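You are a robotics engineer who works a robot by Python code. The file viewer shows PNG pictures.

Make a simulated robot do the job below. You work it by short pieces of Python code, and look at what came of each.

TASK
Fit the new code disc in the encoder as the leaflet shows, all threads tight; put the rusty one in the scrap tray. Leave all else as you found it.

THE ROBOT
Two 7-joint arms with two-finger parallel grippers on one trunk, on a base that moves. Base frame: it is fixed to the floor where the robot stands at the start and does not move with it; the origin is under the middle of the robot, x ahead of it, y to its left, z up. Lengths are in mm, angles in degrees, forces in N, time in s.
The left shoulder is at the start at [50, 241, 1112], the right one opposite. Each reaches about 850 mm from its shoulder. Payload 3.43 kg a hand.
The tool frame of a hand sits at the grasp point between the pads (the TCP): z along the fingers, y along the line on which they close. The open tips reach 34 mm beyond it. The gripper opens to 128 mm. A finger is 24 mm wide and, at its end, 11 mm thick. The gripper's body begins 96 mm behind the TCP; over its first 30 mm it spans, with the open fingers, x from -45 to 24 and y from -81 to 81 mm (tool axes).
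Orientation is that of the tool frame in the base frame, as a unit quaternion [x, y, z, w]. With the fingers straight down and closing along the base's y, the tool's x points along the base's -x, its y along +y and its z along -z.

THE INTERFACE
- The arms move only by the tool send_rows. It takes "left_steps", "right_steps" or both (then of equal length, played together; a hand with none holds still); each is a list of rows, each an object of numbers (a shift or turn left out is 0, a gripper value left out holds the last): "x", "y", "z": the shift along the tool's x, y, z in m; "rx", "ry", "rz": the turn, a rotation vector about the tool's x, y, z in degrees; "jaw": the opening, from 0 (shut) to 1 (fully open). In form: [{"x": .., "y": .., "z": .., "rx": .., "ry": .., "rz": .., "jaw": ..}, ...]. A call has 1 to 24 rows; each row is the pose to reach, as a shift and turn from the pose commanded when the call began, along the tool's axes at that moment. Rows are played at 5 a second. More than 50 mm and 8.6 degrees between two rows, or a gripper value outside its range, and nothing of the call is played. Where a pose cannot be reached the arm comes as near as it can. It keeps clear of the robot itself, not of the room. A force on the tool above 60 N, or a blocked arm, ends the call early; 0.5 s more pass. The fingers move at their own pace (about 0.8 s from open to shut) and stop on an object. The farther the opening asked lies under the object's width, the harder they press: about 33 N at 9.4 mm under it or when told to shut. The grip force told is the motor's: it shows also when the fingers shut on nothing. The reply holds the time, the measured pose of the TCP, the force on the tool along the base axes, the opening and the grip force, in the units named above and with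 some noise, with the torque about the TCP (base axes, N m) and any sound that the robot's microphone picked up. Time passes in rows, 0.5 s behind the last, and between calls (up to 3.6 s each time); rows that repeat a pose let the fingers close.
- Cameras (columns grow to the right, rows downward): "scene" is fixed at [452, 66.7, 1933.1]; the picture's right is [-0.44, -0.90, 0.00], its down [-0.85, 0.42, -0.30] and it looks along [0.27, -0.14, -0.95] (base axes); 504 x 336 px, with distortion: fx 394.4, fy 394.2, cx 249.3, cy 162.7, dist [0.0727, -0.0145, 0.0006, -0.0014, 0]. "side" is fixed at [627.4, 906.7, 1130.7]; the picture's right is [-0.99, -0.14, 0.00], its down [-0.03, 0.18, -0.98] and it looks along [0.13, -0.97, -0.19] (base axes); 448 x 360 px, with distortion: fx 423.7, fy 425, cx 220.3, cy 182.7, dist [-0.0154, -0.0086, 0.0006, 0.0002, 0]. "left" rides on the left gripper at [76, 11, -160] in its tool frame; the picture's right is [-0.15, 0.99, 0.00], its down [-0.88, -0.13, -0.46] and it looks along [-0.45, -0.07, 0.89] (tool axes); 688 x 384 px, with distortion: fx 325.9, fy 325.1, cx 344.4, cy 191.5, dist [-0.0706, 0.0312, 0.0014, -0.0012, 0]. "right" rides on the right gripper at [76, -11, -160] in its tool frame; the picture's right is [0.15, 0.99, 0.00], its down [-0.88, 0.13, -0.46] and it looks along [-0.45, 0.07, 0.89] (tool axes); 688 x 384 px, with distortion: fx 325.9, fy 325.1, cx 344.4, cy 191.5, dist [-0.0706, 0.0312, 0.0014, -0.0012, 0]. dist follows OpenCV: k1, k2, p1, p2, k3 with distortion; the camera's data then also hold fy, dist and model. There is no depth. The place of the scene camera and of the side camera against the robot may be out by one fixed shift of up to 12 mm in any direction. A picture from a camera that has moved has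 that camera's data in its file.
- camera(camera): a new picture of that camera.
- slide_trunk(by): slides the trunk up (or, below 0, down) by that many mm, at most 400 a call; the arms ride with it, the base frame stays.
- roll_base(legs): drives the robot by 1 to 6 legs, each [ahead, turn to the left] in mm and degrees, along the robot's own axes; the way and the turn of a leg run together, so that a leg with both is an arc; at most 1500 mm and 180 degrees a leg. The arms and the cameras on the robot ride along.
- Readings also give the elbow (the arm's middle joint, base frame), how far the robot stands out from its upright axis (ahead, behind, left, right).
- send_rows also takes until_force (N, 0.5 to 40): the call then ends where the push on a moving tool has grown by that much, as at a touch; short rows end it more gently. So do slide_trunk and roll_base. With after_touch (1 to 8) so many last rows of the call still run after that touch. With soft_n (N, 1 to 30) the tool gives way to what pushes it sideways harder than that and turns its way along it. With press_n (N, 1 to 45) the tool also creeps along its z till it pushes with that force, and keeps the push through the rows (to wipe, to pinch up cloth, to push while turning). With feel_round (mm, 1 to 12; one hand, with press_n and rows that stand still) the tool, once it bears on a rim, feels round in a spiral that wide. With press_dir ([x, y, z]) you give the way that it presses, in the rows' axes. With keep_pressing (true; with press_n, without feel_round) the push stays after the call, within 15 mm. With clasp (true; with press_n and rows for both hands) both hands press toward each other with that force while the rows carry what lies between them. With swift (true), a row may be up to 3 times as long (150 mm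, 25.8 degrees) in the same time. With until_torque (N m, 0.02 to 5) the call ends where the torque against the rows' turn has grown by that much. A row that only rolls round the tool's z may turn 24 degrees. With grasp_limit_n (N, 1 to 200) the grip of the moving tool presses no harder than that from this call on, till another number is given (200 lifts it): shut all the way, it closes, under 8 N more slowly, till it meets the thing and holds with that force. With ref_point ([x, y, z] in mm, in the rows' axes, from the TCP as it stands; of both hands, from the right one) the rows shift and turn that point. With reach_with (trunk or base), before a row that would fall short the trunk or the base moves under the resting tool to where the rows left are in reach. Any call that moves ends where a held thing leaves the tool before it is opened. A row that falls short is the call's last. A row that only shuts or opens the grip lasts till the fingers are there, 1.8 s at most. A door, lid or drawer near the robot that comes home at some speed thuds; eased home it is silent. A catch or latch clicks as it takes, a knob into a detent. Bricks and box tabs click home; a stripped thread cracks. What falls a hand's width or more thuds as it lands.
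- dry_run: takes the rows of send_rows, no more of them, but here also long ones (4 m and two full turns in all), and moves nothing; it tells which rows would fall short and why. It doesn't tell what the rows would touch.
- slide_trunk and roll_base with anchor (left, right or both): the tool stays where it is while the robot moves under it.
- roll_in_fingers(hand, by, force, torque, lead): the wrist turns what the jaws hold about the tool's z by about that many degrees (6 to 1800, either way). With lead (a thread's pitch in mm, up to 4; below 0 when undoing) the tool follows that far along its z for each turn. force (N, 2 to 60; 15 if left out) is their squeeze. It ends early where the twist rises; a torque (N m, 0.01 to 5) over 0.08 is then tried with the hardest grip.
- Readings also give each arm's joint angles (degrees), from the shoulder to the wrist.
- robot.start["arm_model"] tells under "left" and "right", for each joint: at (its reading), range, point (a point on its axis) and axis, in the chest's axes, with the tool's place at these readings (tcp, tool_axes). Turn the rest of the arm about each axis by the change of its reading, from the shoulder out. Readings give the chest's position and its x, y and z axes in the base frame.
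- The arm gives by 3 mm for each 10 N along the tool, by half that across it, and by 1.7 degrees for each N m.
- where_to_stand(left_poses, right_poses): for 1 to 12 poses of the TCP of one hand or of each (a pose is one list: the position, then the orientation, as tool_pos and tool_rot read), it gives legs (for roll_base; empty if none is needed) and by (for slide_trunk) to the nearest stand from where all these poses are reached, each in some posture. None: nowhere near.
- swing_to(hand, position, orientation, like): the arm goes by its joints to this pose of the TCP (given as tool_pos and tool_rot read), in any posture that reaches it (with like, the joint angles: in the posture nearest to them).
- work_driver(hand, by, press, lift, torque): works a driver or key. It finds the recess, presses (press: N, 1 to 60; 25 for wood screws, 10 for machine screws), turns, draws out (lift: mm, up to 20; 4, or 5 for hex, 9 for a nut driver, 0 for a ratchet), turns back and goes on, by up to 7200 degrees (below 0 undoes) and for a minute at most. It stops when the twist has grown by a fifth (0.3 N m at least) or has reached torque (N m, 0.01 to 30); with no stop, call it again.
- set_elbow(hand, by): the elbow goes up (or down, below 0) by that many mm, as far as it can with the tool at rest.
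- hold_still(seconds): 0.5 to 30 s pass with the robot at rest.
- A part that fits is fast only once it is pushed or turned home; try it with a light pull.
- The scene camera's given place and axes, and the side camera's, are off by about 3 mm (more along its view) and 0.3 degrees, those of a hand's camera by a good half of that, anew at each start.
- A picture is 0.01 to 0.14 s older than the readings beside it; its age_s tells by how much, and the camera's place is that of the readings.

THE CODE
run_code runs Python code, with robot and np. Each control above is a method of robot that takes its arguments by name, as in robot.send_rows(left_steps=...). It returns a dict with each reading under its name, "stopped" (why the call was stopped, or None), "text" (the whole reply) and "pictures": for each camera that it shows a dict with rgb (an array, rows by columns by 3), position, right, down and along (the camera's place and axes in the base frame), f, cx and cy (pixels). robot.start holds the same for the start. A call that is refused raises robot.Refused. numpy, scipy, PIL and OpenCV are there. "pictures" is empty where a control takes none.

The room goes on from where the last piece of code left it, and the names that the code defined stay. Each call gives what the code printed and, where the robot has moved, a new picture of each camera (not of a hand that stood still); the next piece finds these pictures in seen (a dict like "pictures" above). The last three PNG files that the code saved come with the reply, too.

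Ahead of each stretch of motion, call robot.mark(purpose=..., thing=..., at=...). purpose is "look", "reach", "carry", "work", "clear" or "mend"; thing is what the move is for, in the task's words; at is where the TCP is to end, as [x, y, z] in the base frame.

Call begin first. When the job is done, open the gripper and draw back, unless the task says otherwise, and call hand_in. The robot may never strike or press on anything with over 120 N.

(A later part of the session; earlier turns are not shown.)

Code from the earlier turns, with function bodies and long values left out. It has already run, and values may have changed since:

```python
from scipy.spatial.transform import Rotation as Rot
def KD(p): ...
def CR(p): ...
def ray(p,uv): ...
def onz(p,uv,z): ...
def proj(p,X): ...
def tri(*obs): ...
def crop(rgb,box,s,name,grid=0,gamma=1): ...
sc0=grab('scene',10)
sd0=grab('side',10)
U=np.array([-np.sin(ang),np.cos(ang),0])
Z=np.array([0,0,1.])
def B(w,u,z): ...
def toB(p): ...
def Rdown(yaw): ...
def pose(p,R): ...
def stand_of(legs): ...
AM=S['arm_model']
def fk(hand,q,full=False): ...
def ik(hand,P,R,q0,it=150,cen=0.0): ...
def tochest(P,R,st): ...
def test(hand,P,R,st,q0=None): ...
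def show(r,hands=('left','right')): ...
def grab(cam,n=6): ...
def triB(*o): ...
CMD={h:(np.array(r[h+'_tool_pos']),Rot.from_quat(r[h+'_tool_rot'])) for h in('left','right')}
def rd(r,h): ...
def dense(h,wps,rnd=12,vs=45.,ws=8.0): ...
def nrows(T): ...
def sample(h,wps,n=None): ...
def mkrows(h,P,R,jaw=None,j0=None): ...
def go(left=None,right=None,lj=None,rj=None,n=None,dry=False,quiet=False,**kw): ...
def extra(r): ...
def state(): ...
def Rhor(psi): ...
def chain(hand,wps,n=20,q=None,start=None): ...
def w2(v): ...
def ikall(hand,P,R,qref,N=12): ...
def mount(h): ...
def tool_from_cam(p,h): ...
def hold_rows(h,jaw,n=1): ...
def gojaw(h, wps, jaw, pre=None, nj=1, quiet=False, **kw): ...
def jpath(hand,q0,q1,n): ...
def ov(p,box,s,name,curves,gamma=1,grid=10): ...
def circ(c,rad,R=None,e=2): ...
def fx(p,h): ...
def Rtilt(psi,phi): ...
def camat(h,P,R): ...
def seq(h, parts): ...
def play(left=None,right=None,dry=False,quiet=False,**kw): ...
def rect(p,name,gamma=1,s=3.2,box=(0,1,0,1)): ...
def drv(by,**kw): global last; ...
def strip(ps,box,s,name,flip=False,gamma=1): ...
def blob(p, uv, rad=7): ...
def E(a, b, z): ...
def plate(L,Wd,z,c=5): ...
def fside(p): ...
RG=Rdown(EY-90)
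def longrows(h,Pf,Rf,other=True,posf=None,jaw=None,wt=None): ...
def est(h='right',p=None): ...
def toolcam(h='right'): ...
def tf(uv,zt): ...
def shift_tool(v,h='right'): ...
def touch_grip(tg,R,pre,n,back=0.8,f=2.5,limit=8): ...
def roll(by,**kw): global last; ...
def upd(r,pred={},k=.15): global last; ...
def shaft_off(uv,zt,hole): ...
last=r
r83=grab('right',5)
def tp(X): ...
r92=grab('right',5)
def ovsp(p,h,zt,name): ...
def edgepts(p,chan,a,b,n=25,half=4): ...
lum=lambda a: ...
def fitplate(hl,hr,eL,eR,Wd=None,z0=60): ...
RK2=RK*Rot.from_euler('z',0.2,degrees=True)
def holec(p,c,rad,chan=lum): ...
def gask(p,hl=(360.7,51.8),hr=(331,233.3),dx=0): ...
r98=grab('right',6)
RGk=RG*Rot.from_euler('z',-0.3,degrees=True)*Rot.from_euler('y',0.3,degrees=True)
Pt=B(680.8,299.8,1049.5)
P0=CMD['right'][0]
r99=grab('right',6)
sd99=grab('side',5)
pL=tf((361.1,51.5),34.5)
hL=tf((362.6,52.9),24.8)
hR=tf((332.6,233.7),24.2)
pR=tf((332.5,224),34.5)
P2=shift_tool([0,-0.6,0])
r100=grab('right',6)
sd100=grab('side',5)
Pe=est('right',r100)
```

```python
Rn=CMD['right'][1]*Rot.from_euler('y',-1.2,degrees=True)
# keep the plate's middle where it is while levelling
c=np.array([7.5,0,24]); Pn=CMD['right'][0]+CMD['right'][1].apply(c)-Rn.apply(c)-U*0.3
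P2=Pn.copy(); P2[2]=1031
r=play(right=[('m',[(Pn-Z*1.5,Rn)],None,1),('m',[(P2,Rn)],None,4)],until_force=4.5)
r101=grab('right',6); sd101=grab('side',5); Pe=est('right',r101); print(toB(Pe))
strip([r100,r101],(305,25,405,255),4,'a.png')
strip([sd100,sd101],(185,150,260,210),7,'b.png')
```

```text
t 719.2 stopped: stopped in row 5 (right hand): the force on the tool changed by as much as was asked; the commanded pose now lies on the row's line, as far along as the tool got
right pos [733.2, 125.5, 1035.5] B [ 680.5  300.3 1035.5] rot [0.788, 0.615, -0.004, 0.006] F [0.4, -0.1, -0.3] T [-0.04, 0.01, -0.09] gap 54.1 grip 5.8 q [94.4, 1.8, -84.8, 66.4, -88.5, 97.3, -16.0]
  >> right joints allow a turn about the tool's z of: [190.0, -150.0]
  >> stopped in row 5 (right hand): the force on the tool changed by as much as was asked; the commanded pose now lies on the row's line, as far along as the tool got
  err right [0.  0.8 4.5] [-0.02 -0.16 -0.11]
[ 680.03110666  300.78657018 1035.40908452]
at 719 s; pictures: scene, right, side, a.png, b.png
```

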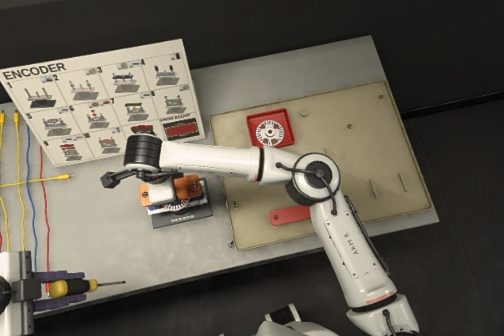

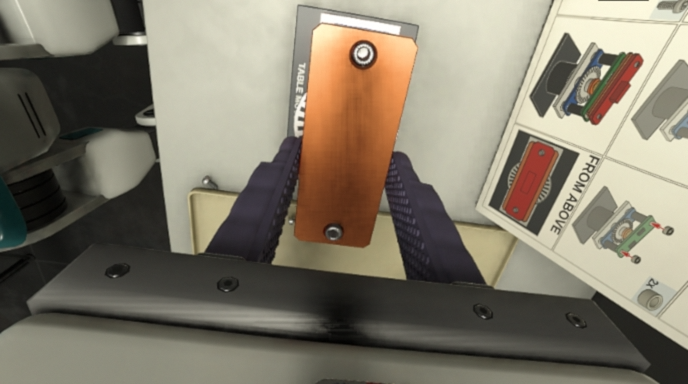

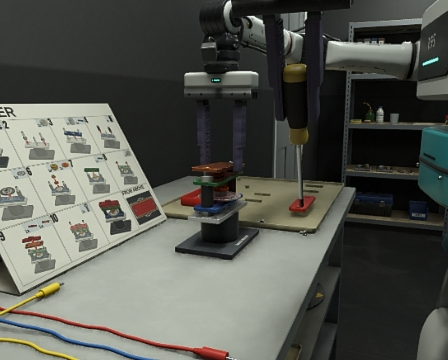

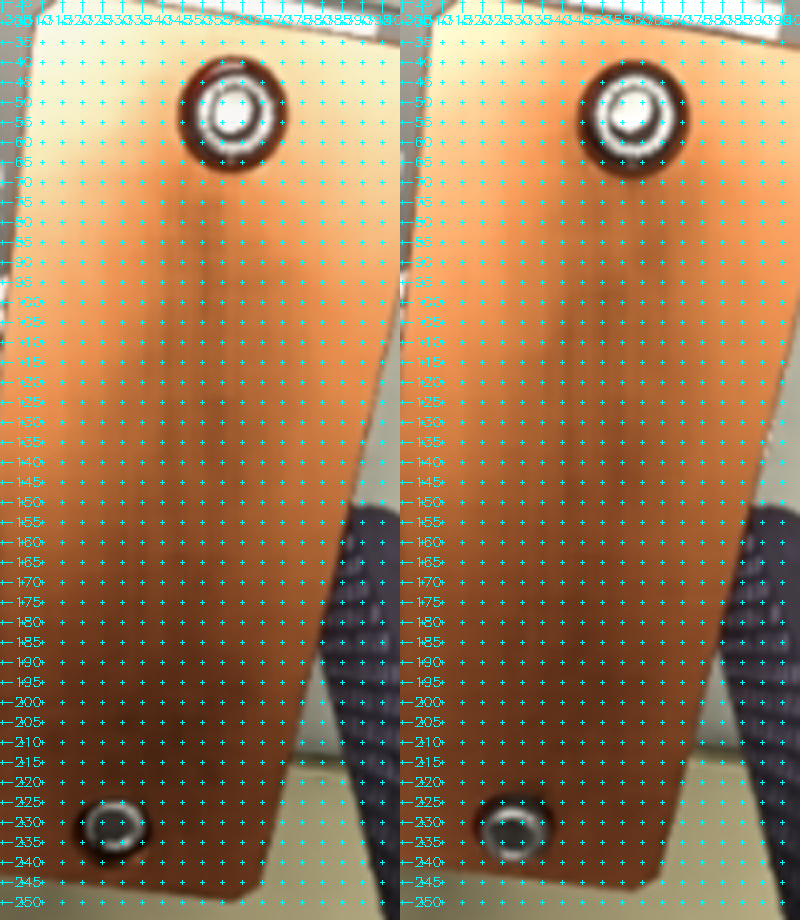

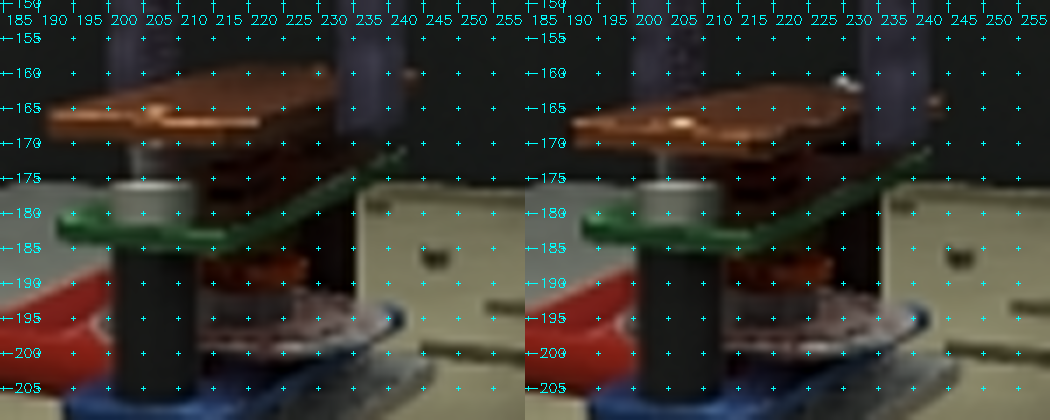

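```python
crop(r101['rgb'],(342,34,384,76),14,'a.png',5,gamma=.7); crop(r101['rgb'],(312,212,354,254),14,'b.png',5,gamma=.6)
crop(sd101['rgb'],(186,152,250,186),16,'c.png',5,gamma=.7)
```

```text
at 719 s; pictures: a.png, b.png, c.png
```

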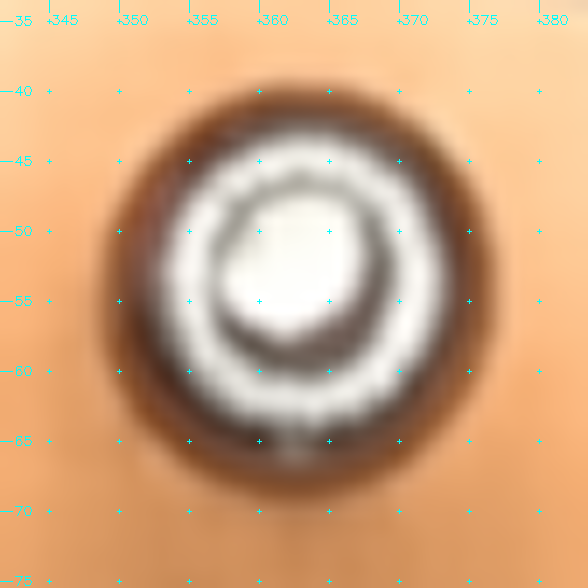

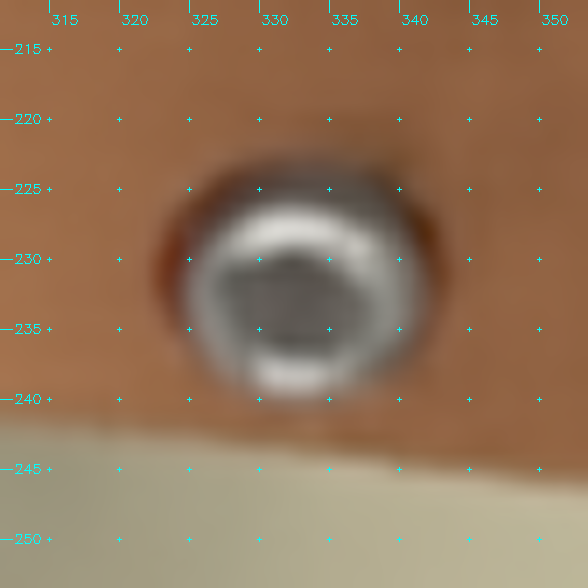

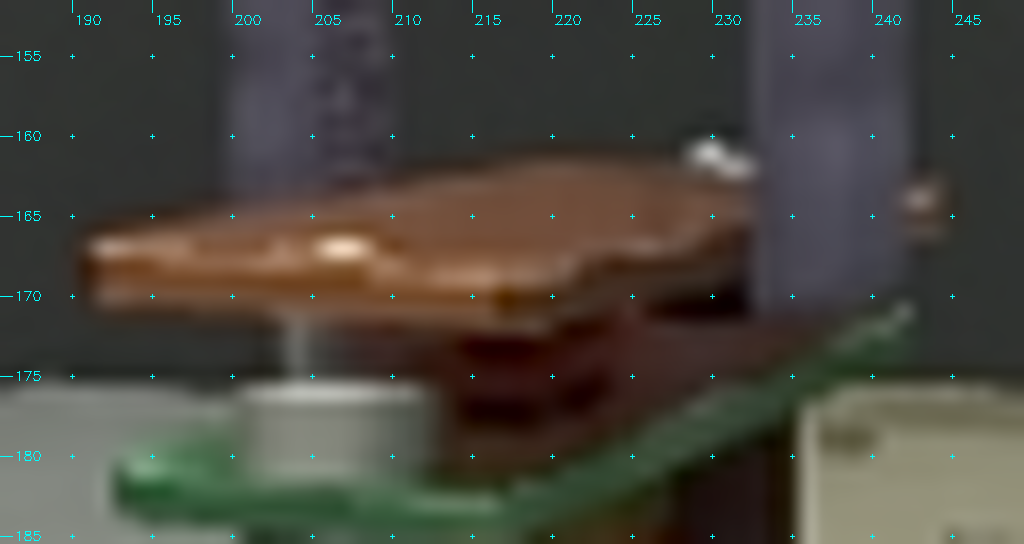

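```python
for zh in (16.8,):
    pL=tf((363.0,53.4),21.5); hL=tf((362.7,54.3),zh); pR=tf((332.8,233.2),21.5); hR=tf((333,231),24.2)
    print(pL.round(2),hL.round(2),pR.round(2),hR.round(2),np.linalg.norm(pL-pR),np.linalg.norm(hL-hR))
s=fside(sd101); a=fx(r101,'right')
print(proj(s,[E(58,0,1014),E(-58,0,1014),E(58,0,1003.3)]).round(1))
ov(s,(186,152,250,186),16,'c.png',[plate(144,54,1016),plate(144,54,1011),circ(E(58,0,1014),5),circ(E(-58,0,1014),5)],gamma=.7,grid=0)
r=robot.hold_still(seconds=0.5) if False else None
print(last['text'])
```

```text
[65.5   0.46 21.5 ] [65.34  0.08 16.8 ] [-48.23  -0.37  21.5 ] [-48.27  -0.31  24.2 ] 113.73351204093854 113.8498784321808
[[206.  168.4]
 [229.8 160.1]
 [206.  174.5]]
time_s: 719.2
left_tool_pos: [606.4, 365.1, 1138.3]
left_tool_rot: [0.776, 0.606, -0.137, 0.109]
left_contact_force: [-0.2, -0.2, -0.8]
left_torque: [0.03, -0.01, -0.04]
left_finger_gap: 29.0
left_grasp_force: 33.2
left_joint angles: [132.9, 69.6, -111.0, 114.0, -52.5, 90.1, 126.5]
left_elbow: [420.3, 654.7, 1290.5]
right_tool_pos: [733.2, 125.5, 1035.5]
right_tool_rot: [0.788, 0.615, -0.004, 0.006]
right_contact_force: [0.4, -0.1, -0.3]
right_torque: [-0.04, 0.01, -0.09]
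right_finger_gap: 54.1
right_grasp_force: 5.8
right_joint angles: [94.4, 1.8, -84.8, 66.4, -88.5, 97.3, -16.0]
right_elbow: [566.6, -118.6, 1235.5]
right joints allow a turn about the tool's z of: [190.0, -150.0]
trunk travel left (down, up): [-382.0, 19.0]
robot x, y, heading: [230.2, 138.7, -5.0]
stands out: [572.0, 280.0, 592.0, 296.0]
chest position: [228.0, 140.6, 1210.1]
chest axes: [[0.9964, -0.0849, -0.0001], [0.0849, 0.9964, 0.0], [0.0001, -0.0001, 1.0]]
stopped in row 5 (right hand): the force on the tool changed by as much as was asked; the commanded pose now lies on the row's line, as far along as the tool got
at 719 s; pictures: c.png
```

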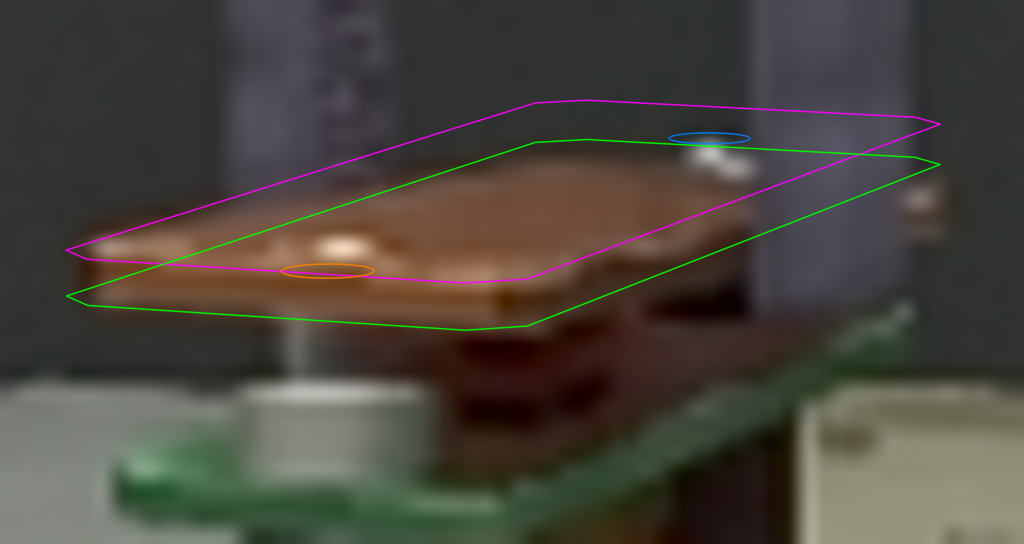

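```python
P0,R0=CMD['right']
Rn=R0*Rot.from_euler('y',-2.8,degrees=True)
c=np.array([-49,0,25]); Pn=P0+R0.apply(c)-Rn.apply(c)
r=play(right=[('m',[(Pn-Z*0.5,Rn)],None,3),('m',[(Pn-Z*3.5,Rn)],None,2)],until_force=5)
r102=grab('right',6); sd102=grab('side',5); Pe=est('right',r102); print(toB(Pe))
strip([r101,r102],(305,25,405,255),4,'a.png')
strip([sd101,sd102],(185,150,260,210),7,'b.png')
```

```text
t 720.4 stopped: None
right pos [731.9, 126.0, 1031.9] B [ 679.2  300.5 1031.9] rot [0.789, 0.614, -0.025, 0.021] F [0.7, -0.7, 4.0] T [-0.03, -0.02, 0.02] gap 54.1 grip 6.0 q [94.7, -1.0, -86.2, 62.8, -88.7, 99.1, -16.8]
  >> right joints allow a turn about the tool's z of: [190.0, -150.0]
  err right [-1.4 -0.1  2.3] [-0.14 -0.01 -0.27]
[ 679.04632054  301.53916398 1031.61962915]
at 720 s; pictures: scene, right, side, a.png, b.png
```

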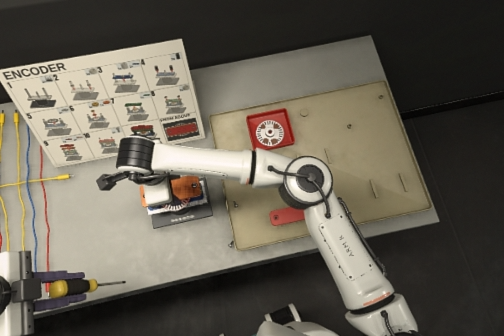

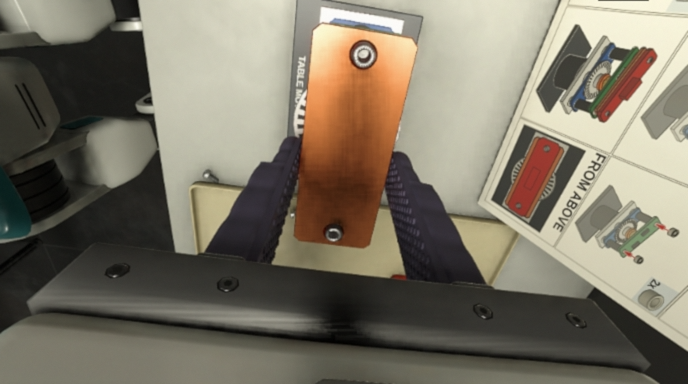

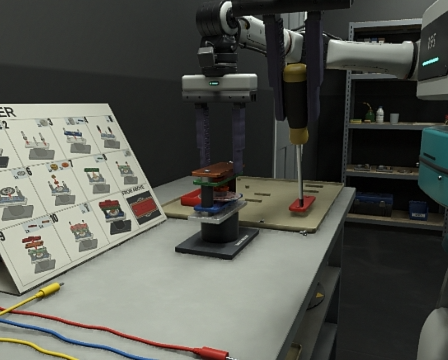

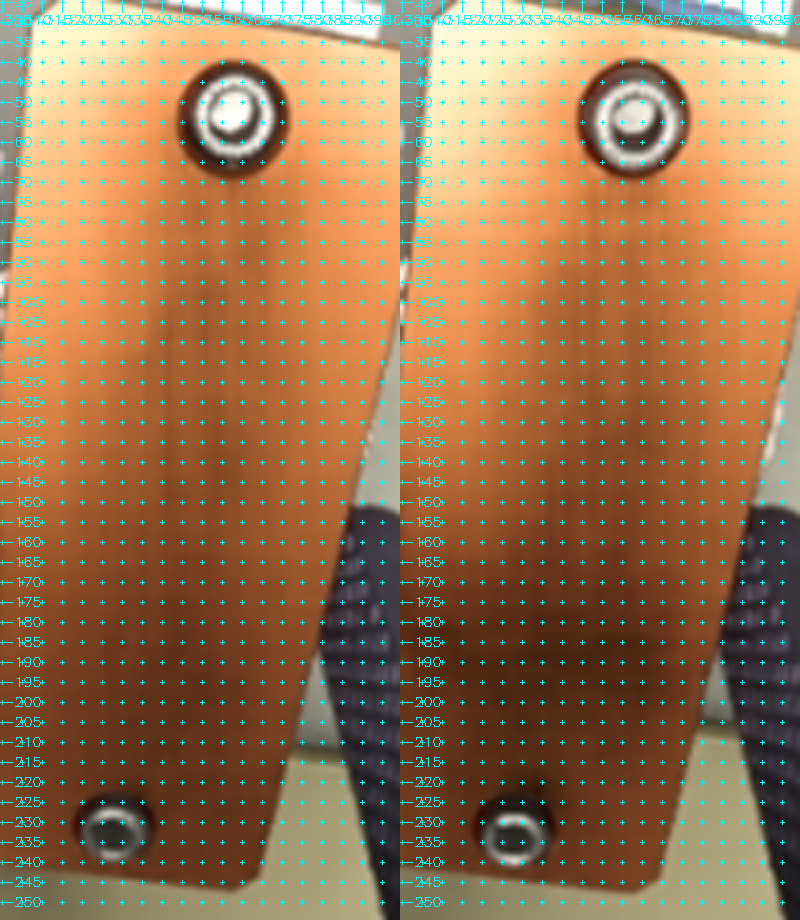

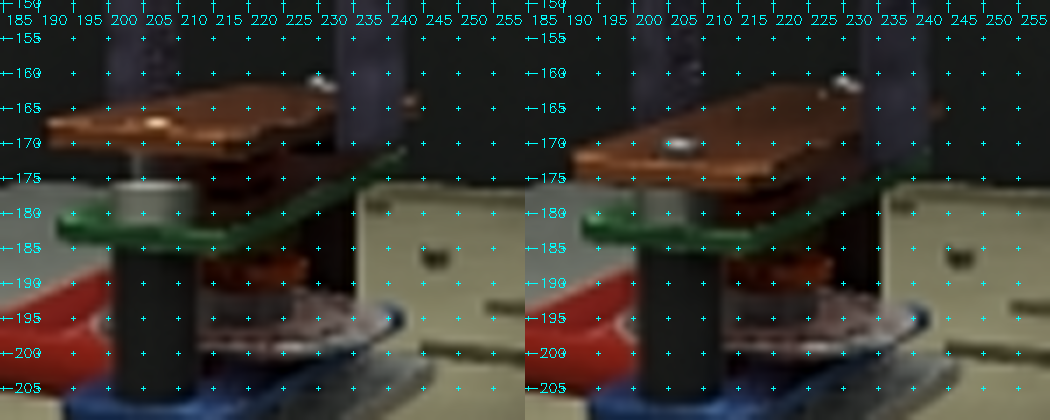

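```python
strip([sd0,sd102],(185,150,250,200),10,'b.png',gamma=.8)
crop(sc0['rgb'],(0,30,215,175),6,'a.png')
```

```text
at 720 s; pictures: b.png, a.png
```

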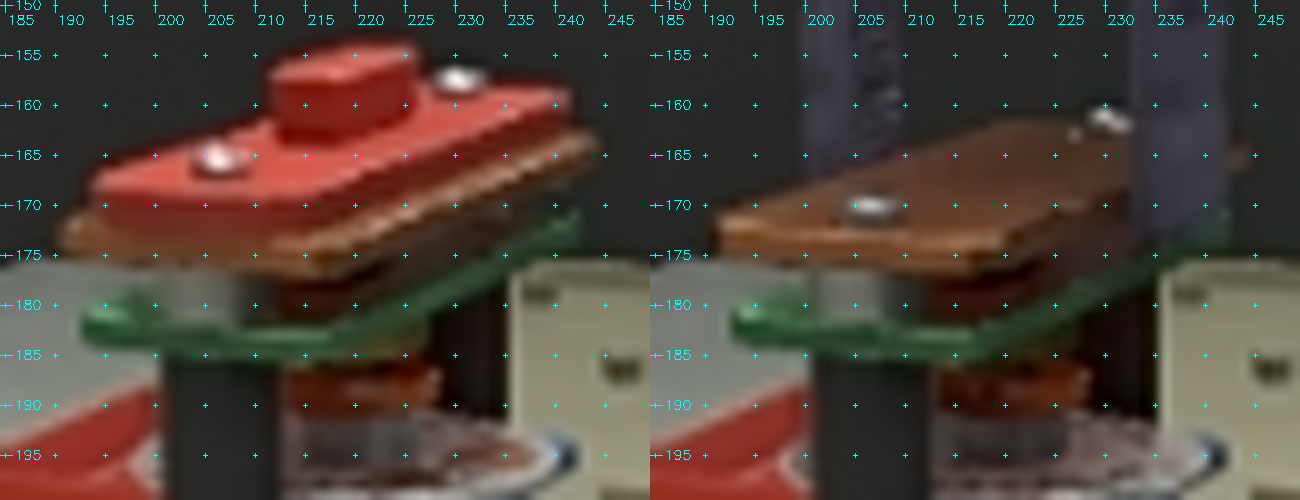

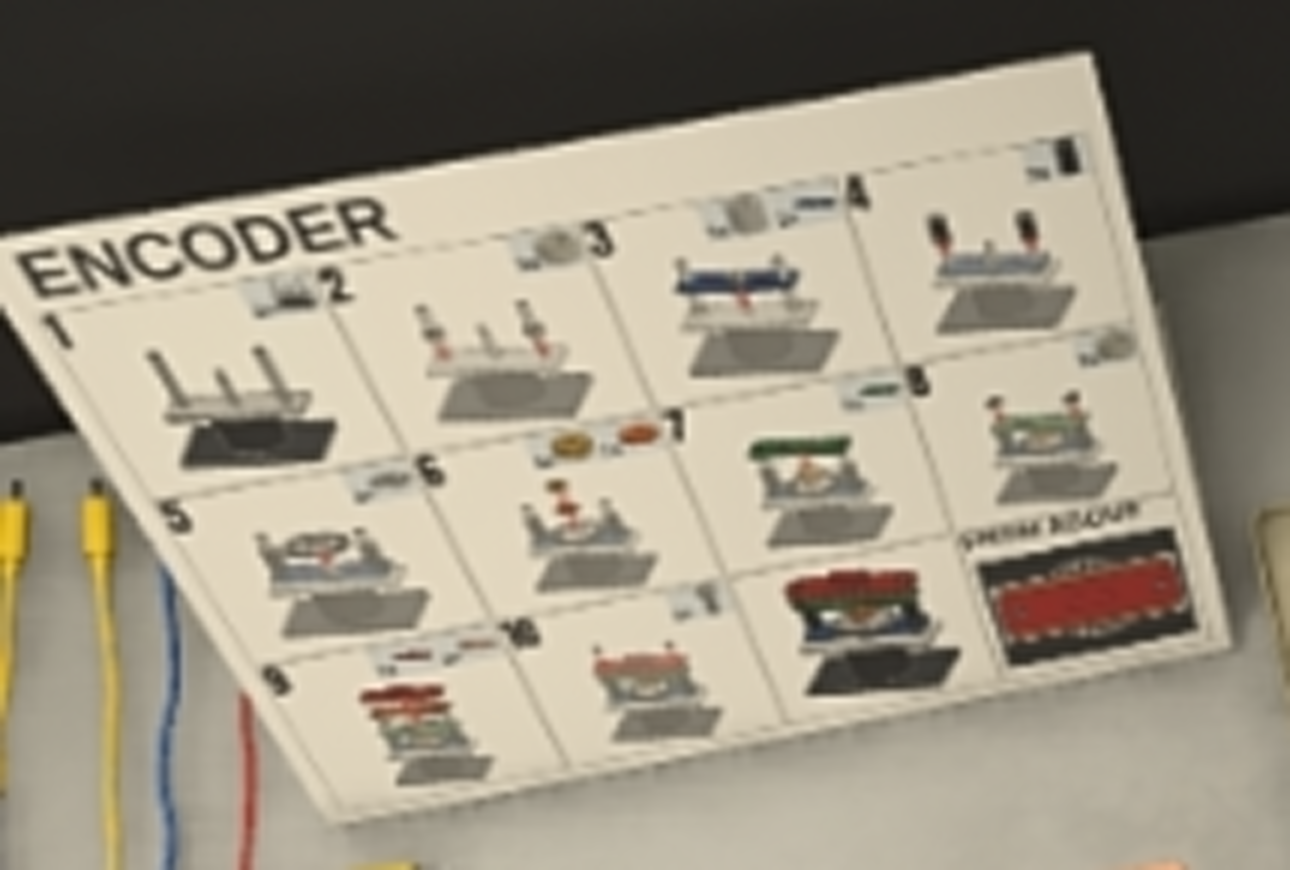

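```python
crop(r92['rgb'],(85,112,190,255),6,'a.png',10); crop(r83['rgb'],(30,0,160,130),6,'b.png',10)
RV=Rdown(75.7)
RHd=Rhor(75.7); RHu=RHd*Rot.from_euler('z',180,degrees=True)
q0=np.array(last['right_joint angles'])
print(AM['right']['range'])
for nm,P,R,qr in [('cover',B(580,8,914),RV,[80,50,-88,110,-96,87,135]),('set',B(680.5,307,1058),RV,[95,0,-85,65,-87,97,160]),('hd',B(680.5,292,1022),RHd,[44,70,-66,120,-13,32,77]),('hu',B(680.5,292,1022),RHu,[44,70,-66,120,-13,32,-100]),('hd back',B(680.5,190,1030),RHd,[44,70,-66,120,-13,32,77])]:
    print(nm,[q.round(0) for q in ikall('right',P,R,np.array(qr,float))])
```

```text
[[-66.0, 170.0], [-23.0, 147.0], [-147.0, 147.0], [2.0, 144.0], [-164.0, 164.0], [-115.0, 115.0], [-172.0, 172.0]]
cover [array([  76.,   62.,  -87.,  126., -101.,   87.,  163.]), array([ 106.,   58., -121.,  126.,  -93.,   71.,  165.]), array([ 62.,  60., -70., 126.,  76., -94., -18.])]
set [array([ 107.,   -0., -102.,   64.,  -69.,   88.,  161.]), array([  94.,   -0.,  -79.,   64.,   89., -101.,  -17.])]
hd [array([ 65.,  41., -89.,  91.,   7.,  32.,  60.]), array([ 52.,  39., -70.,  91., -21.,  33.,  80.]), array([ 37.,  32., -47.,  91., -50.,  42., 100.]), array([ 30.,  25., -35.,  91., 116., -50., -73.]), array([  81.,   39., -112.,   91., -143.,  -36., -141.])]
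hu [array([  66.,   41.,  -90.,   91.,    7.,   32., -120.]), array([ 49.,  38., -66.,  91., -27.,  34., -96.]), array([ 34.,  29., -42.,  91., -56.,  44., -77.]), array([  84.,   38., -117.,   91., -138.,  -38.,   35.]), array([ 32.,  27., -38.,  91., 120., -47., 105.])]
hd back [array([ 48.,  54., -66.,  94., -15.,  44.,  77.]), array([ 24.,  36., -25.,  95., -55.,  58., 104.]), array([ 24.,  36., -25.,  94., 125., -58., -76.]), array([  85.,   53., -117.,   94., -152.,  -46., -135.])]
at 720 s; pictures: a.png, b.png
```

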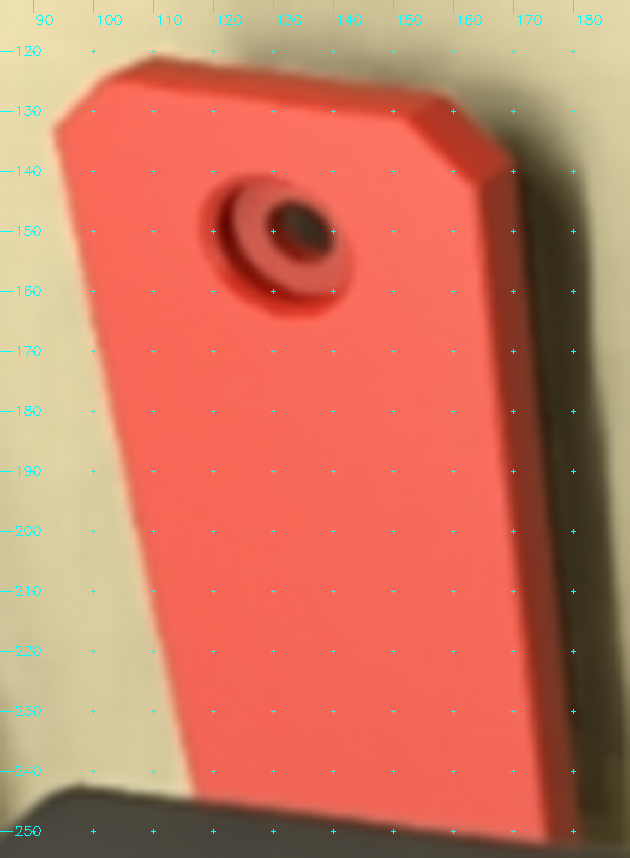

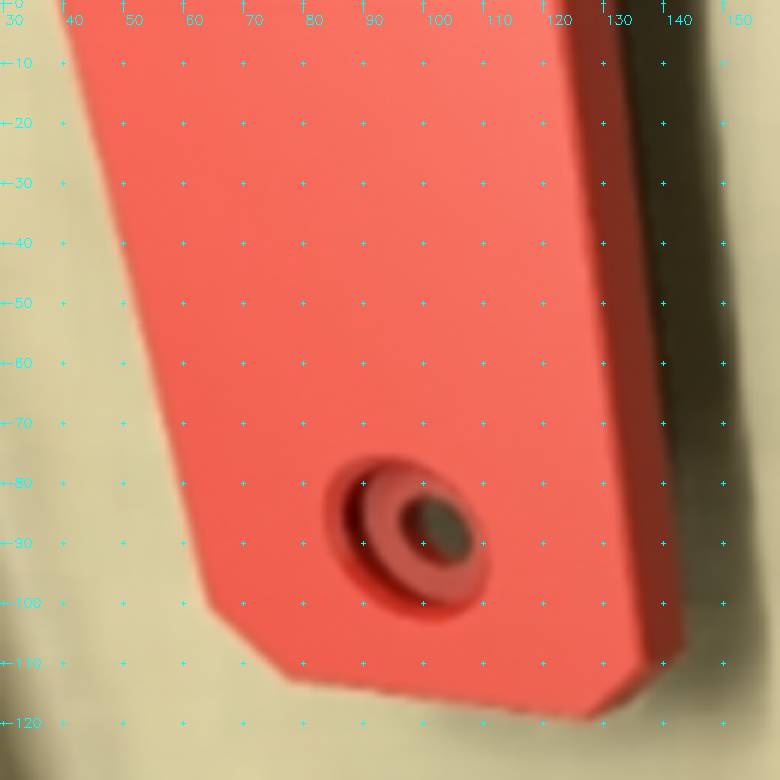

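```python
cL=onz(fx(r92,'right'),(130.5,152.5),885); cR=onz(fx(r83,'right'),(97.3,89.3),885)
print(toB(cL).round(1),toB(cR).round(1),np.linalg.norm(cL-cR))
cc=(cL+cR)/2; hd=np.degrees(np.arctan2(*(cL-cR)[1::-1])); print(toB(cc),hd)
RC=Rdown(hd-180)
P0,R0=CMD['right']
robot.mark(purpose='clear',thing='gasket',at=list(map(float,P0+Z*35)))
r=play(right=[('m',[(P0+Z*1.5,R0)],66,1),('w',1)],quiet=True,grasp_limit_n=200)
robot.mark(purpose='mend',thing='red cover (lies upside down after its fall)',at=list(map(float,cc+Z*22)))
r=play(right=[('m',[(P0+Z*35,R0,.5)],66),('m',[(B(660,200,1062),RG,.9),(B(590,30,985),RC,.9),(cc+Z*55,RC,.7)],56),('w',2)])
r103=grab('right',6); sd103=grab('side',5); Pe=est('right',r103); print(toB(Pe))
crop(r103['rgb'],(290,20,410,250),4,'a.png',5)
strip([sd0,sd103],(185,150,250,200),10,'b.png',gamma=.8)
```

```text
[578.7  63.6 885. ] [578.  -52.2 885. ] 115.87050304125113
[578.36771461   5.6987149  885.        ] 75.54885157924834
t 724.1 stopped: None
right pos [563.3, -133.2, 938.7] B [578.8   8.  938.7] rot [0.791, 0.612, 0.0, -0.001] F [-0.6, -0.4, -0.3] T [-0.01, 0.02, -0.02] gap 55.9 grip 0.0 q [79.7, 62.5, -85.9, 126.8, -96.7, 88.8, -16.1]
  >> right joints allow a turn about the tool's z of: [190.0, -150.0]
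  err right [ 0.4  2.3 -1.3] [ 0.09  0.07 -0.09]
[578.07472773   8.56396708 938.57150059]
at 724 s; pictures: scene, right, side, a.png, b.png
```

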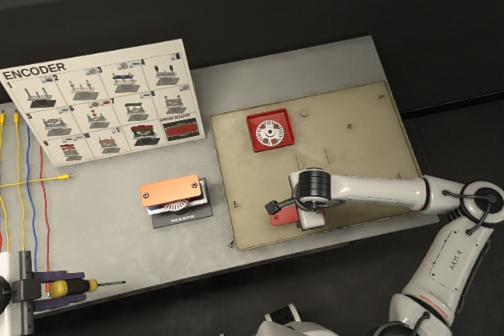

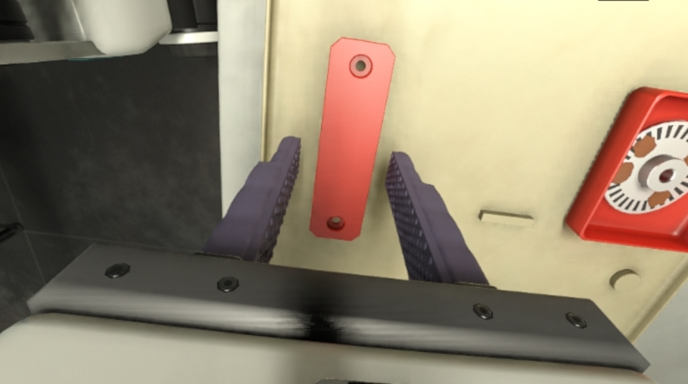

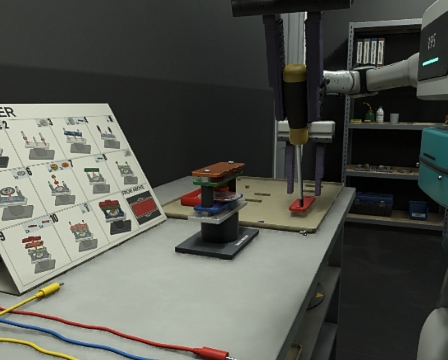

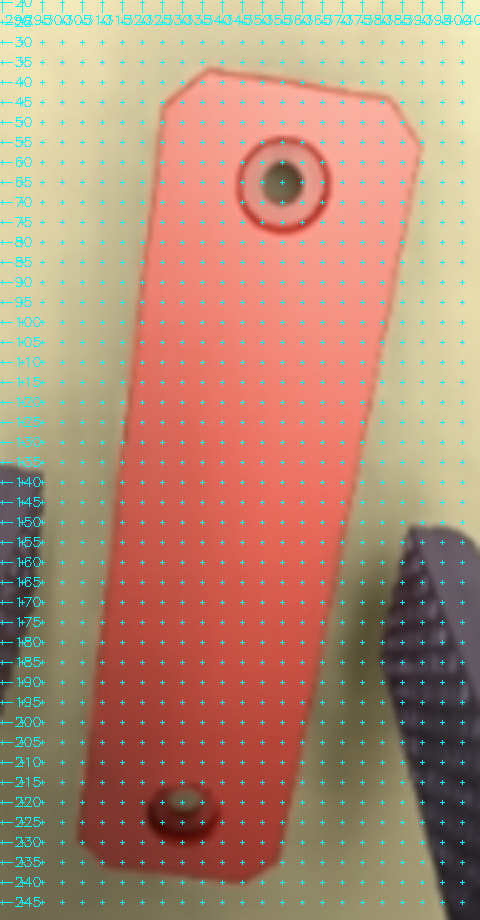

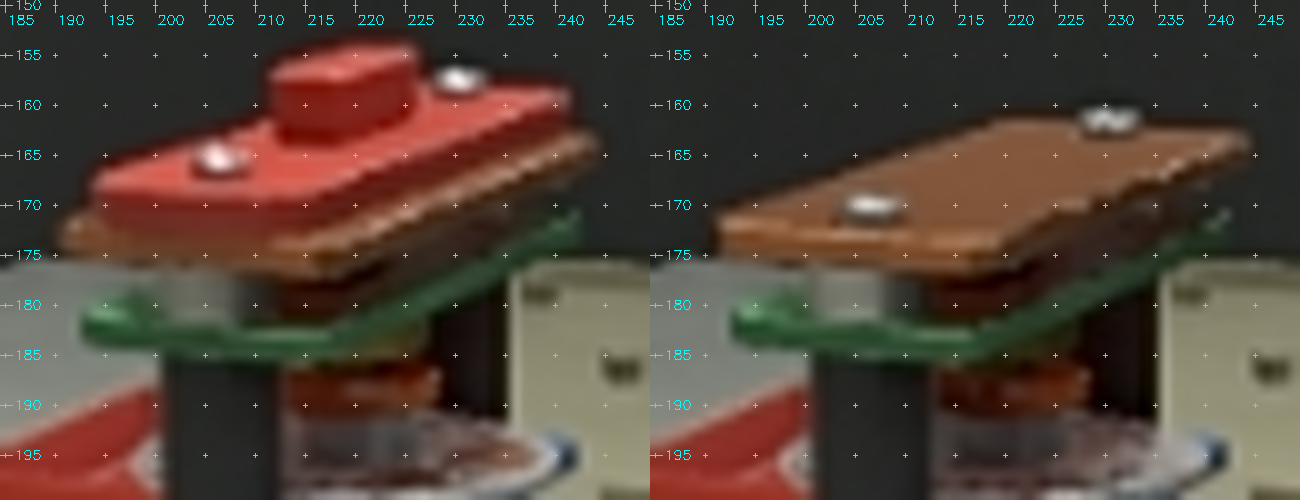

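```python
for z in (52,53.6,55):
    a,b=tf((360.4,65.5),z),tf((335.4,222.6),z); print(a.round(1),b.round(1),((a+b)/2).round(1),np.linalg.norm(a-b).round(1))
a,b=tf((360.4,65.5),53.6),tf((335.4,222.6),53.6); m=(a+b)/2
dy=np.degrees(np.arctan2(a[1]-b[1],a[0]-b[0])); print(dy)
RC2=CMD['right'][1]*Rot.from_euler('z',dy,degrees=True)
Pg=shift_tool([m[0]-0.8,m[1],0]); Pg[2]=903
r=play(right=[('m',[(Pg,RC2,.4)],52),('w',1),('j',0),('w',3)],grasp_limit_n=10)
r104=grab('right',6); Pe=est('right',r104); print(toB(Pe))
crop(r104['rgb'],(290,20,410,280),4,'a.png',5)
```

```text
[56.5  2.  52. ] [-59.1   2.1  52. ] [-1.3  2.  52. ] 115.6
[56.4  2.1 53.6] [-60.1   2.2  53.6] [-1.9  2.1 53.6] 116.5
[56.2  2.2 55. ] [-61.    2.3  55. ] [-2.4  2.2 55. ] 117.3
-0.06430422085549804
t 728.0 stopped: None
right pos [564.9, -137.9, 904.2] B [581.5   3.9 904.2] rot [0.79, 0.613, -0.001, -0.001] F [-0.1, -0.7, 1.0] T [0.0, -0.02, -0.01] gap 39.8 grip 9.9 q [75.6, 62.3, -88.1, 124.5, -101.5, 85.0, -17.9]
  >> right joints allow a turn about the tool's z of: [190.0, -150.0]
  err right [0.9 0.2 1.2] [-0.01  0.14  0.03]
[581.98825689   3.99034283 903.76223372]
at 728 s; pictures: scene, right, side, a.png
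```

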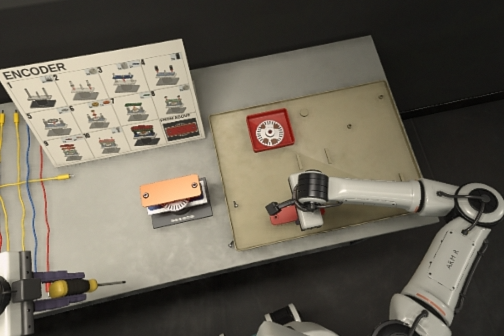

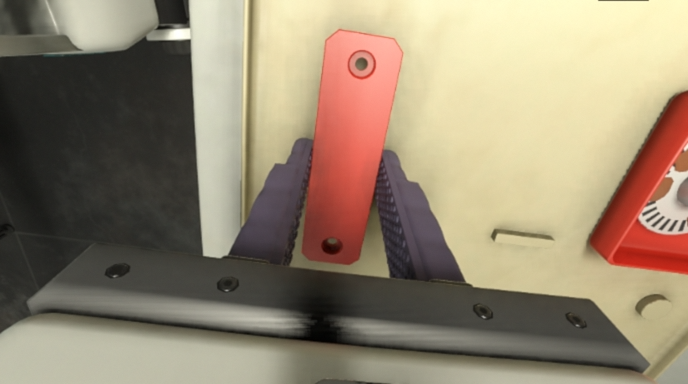

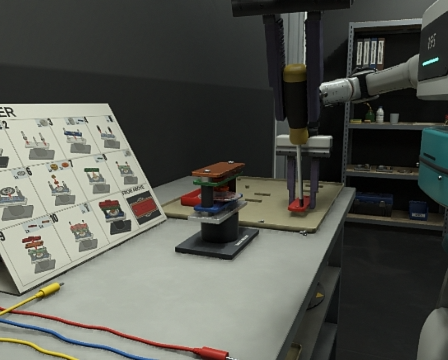

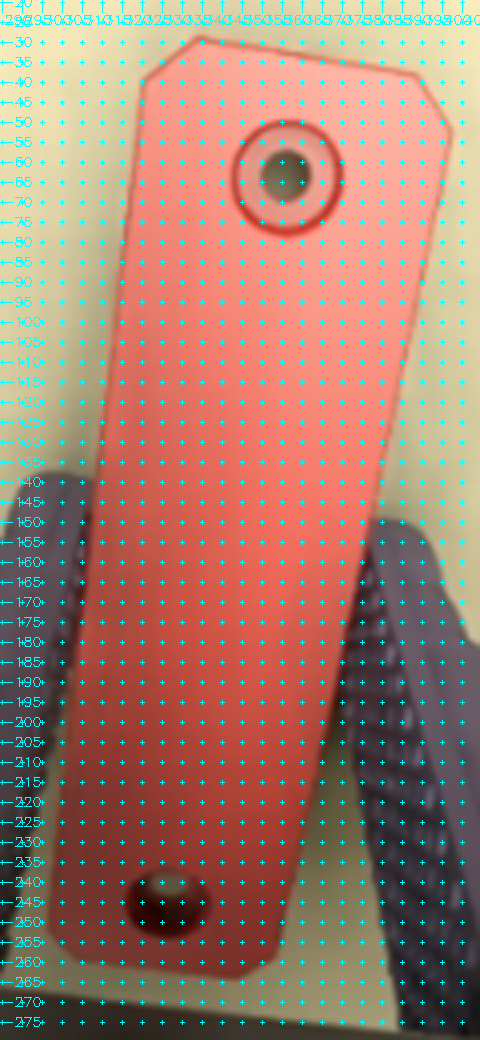

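```python
for z in (18,19,20):
    a,b=tf((361.2,64),z),tf((331.3,245.6),z); print(a.round(1),b.round(1),((a+b)/2).round(1),np.linalg.norm(a-b).round(1))
a,b=tf((361.2,64),19),tf((331.3,245.6),19); m=(a+b)/2
Pt=B(680.5,307.2-m[0],1058)
robot.mark(purpose='mend',thing='red cover (to be turned over)',at=list(map(float,Pt-Z*8)))
P0,R0=CMD['right']
r=play(right=[('m',[(P0+Z*30,R0,.5),(B(620,70,1010),RG,.8),(B(665,150,1076),RG,.8),(B(680,280,1076),RG,.7),(Pt+Z*10,RG,.5),(Pt,RG,.3)]),('w',1)])
r105=grab('right',6); sd105=grab('side',5); Pe=est('right',r105); print(toB(Pe))
crop(r105['rgb'],(280,10,420,280),4,'a.png',10)
strip([sd105],(185,135,250,200),12,'b.png',gamma=.8)
```

```text
[60.5  0.2 18. ] [-56.   -0.3  18. ] [ 2.3 -0.  18. ] 116.4
[60.4  0.3 19. ] [-56.7  -0.2  19. ] [ 1.8  0.  19. ] 117.1
[60.3  0.3 20. ] [-57.4  -0.1  20. ] [ 1.4  0.1 20. ] 117.7
t 731.4 stopped: None
right pos [735.4, 130.9, 1058.8] B [ 681.4  306.1 1058.8] rot [0.789, 0.615, 0.001, -0.001] F [0.7, 0.0, 0.3] T [-0.02, 0.01, 0.02] gap 39.8 grip 9.8 q [96.8, 0.7, -83.5, 64.0, -86.7, 98.8, -16.6]
  >> right joints allow a turn about the tool's z of: [190.0, -150.0]
  err right [0.9 0.8 0.8] [ 0.16 -0.02  0.17]
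[ 680.87544452  306.42504746 1058.33150742]
at 731 s; pictures: scene, right, side, a.png, b.png
```

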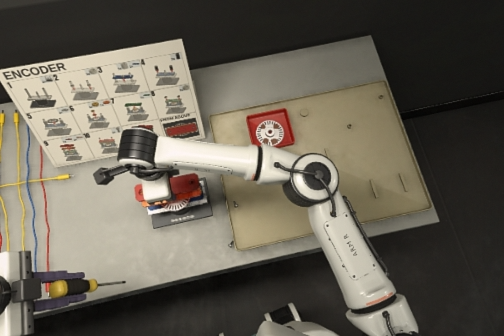

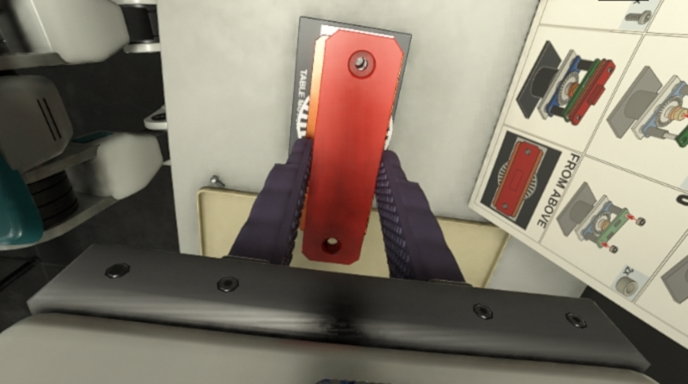

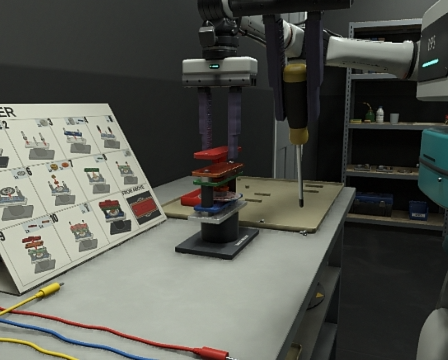

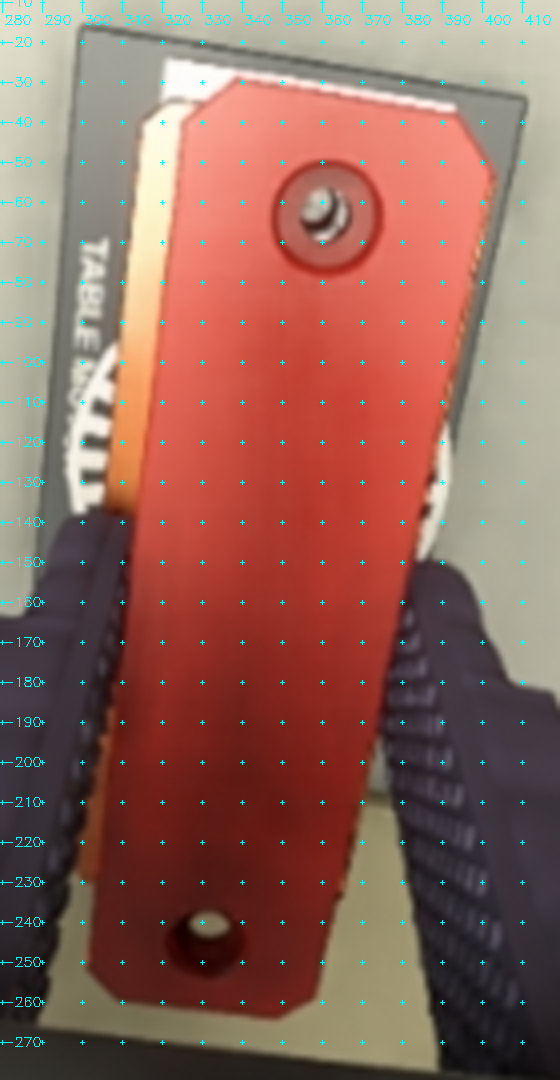

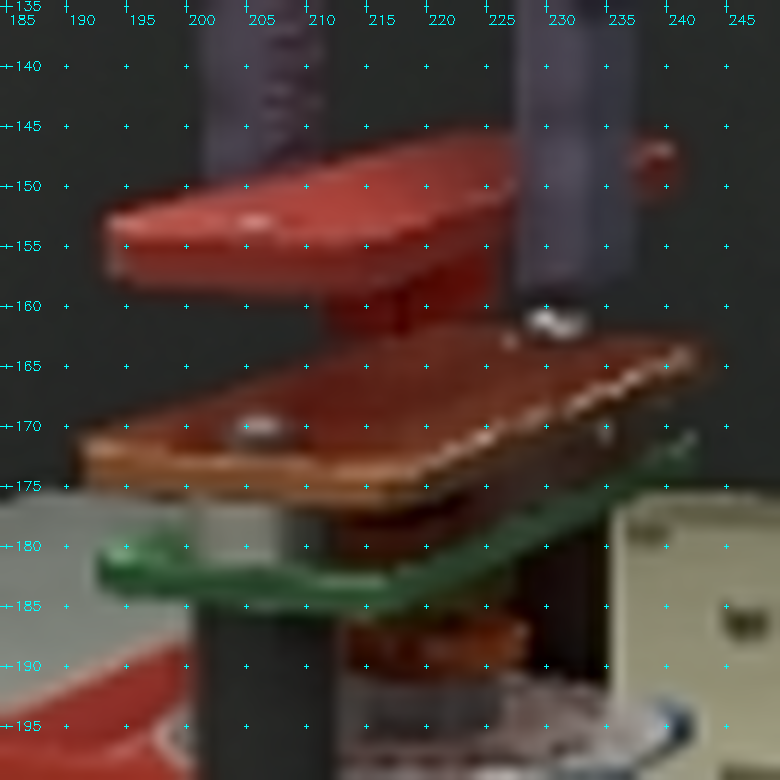

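```python
print(tf((358.3,62.3),44.4).round(1))
P2=shift_tool([0,-0.3,0]); P2[2]=1046
r=play(right=[('m',[(P2,CMD['right'][1])],None,5)],until_force=3)
r106=grab('right',6); sd106=grab('side',5); Pe=est('right',r106); print(toB(Pe))
strip([r105,r106],(300,20,410,280),4,'a.png')
strip([sd106],(185,135,250,200),12,'b.png',gamma=.8)
```

```text
[58.8 -0.  44.4]
t 733.0 stopped: stopped in row 5 (right hand): the force on the tool changed by as much as was asked; the commanded pose now lies on the row's line, as far along as the tool got
right pos [732.9, 129.6, 1047.4] B [ 679.2  304.2 1047.4] rot [0.791, 0.612, 0.001, 0.0] F [-0.7, -0.4, 1.6] T [0.02, 0.0, 0.0] gap 39.8 grip 9.8 q [95.8, 1.2, -84.0, 65.3, -87.2, 97.8, -15.9]
  >> right joints allow a turn about the tool's z of: [190.0, -150.0]
  >> stopped in row 5 (right hand): the force on the tool changed by as much as was asked; the commanded pose now lies on the row's line, as far along as the tool got
  err right [-1.2 -1.3  1.4] [ 0.02 -0.08 -0.29]
[ 678.86073134  305.36089205 1047.58080647]
at 733 s; pictures: scene, right, side, a.png, b.png
```

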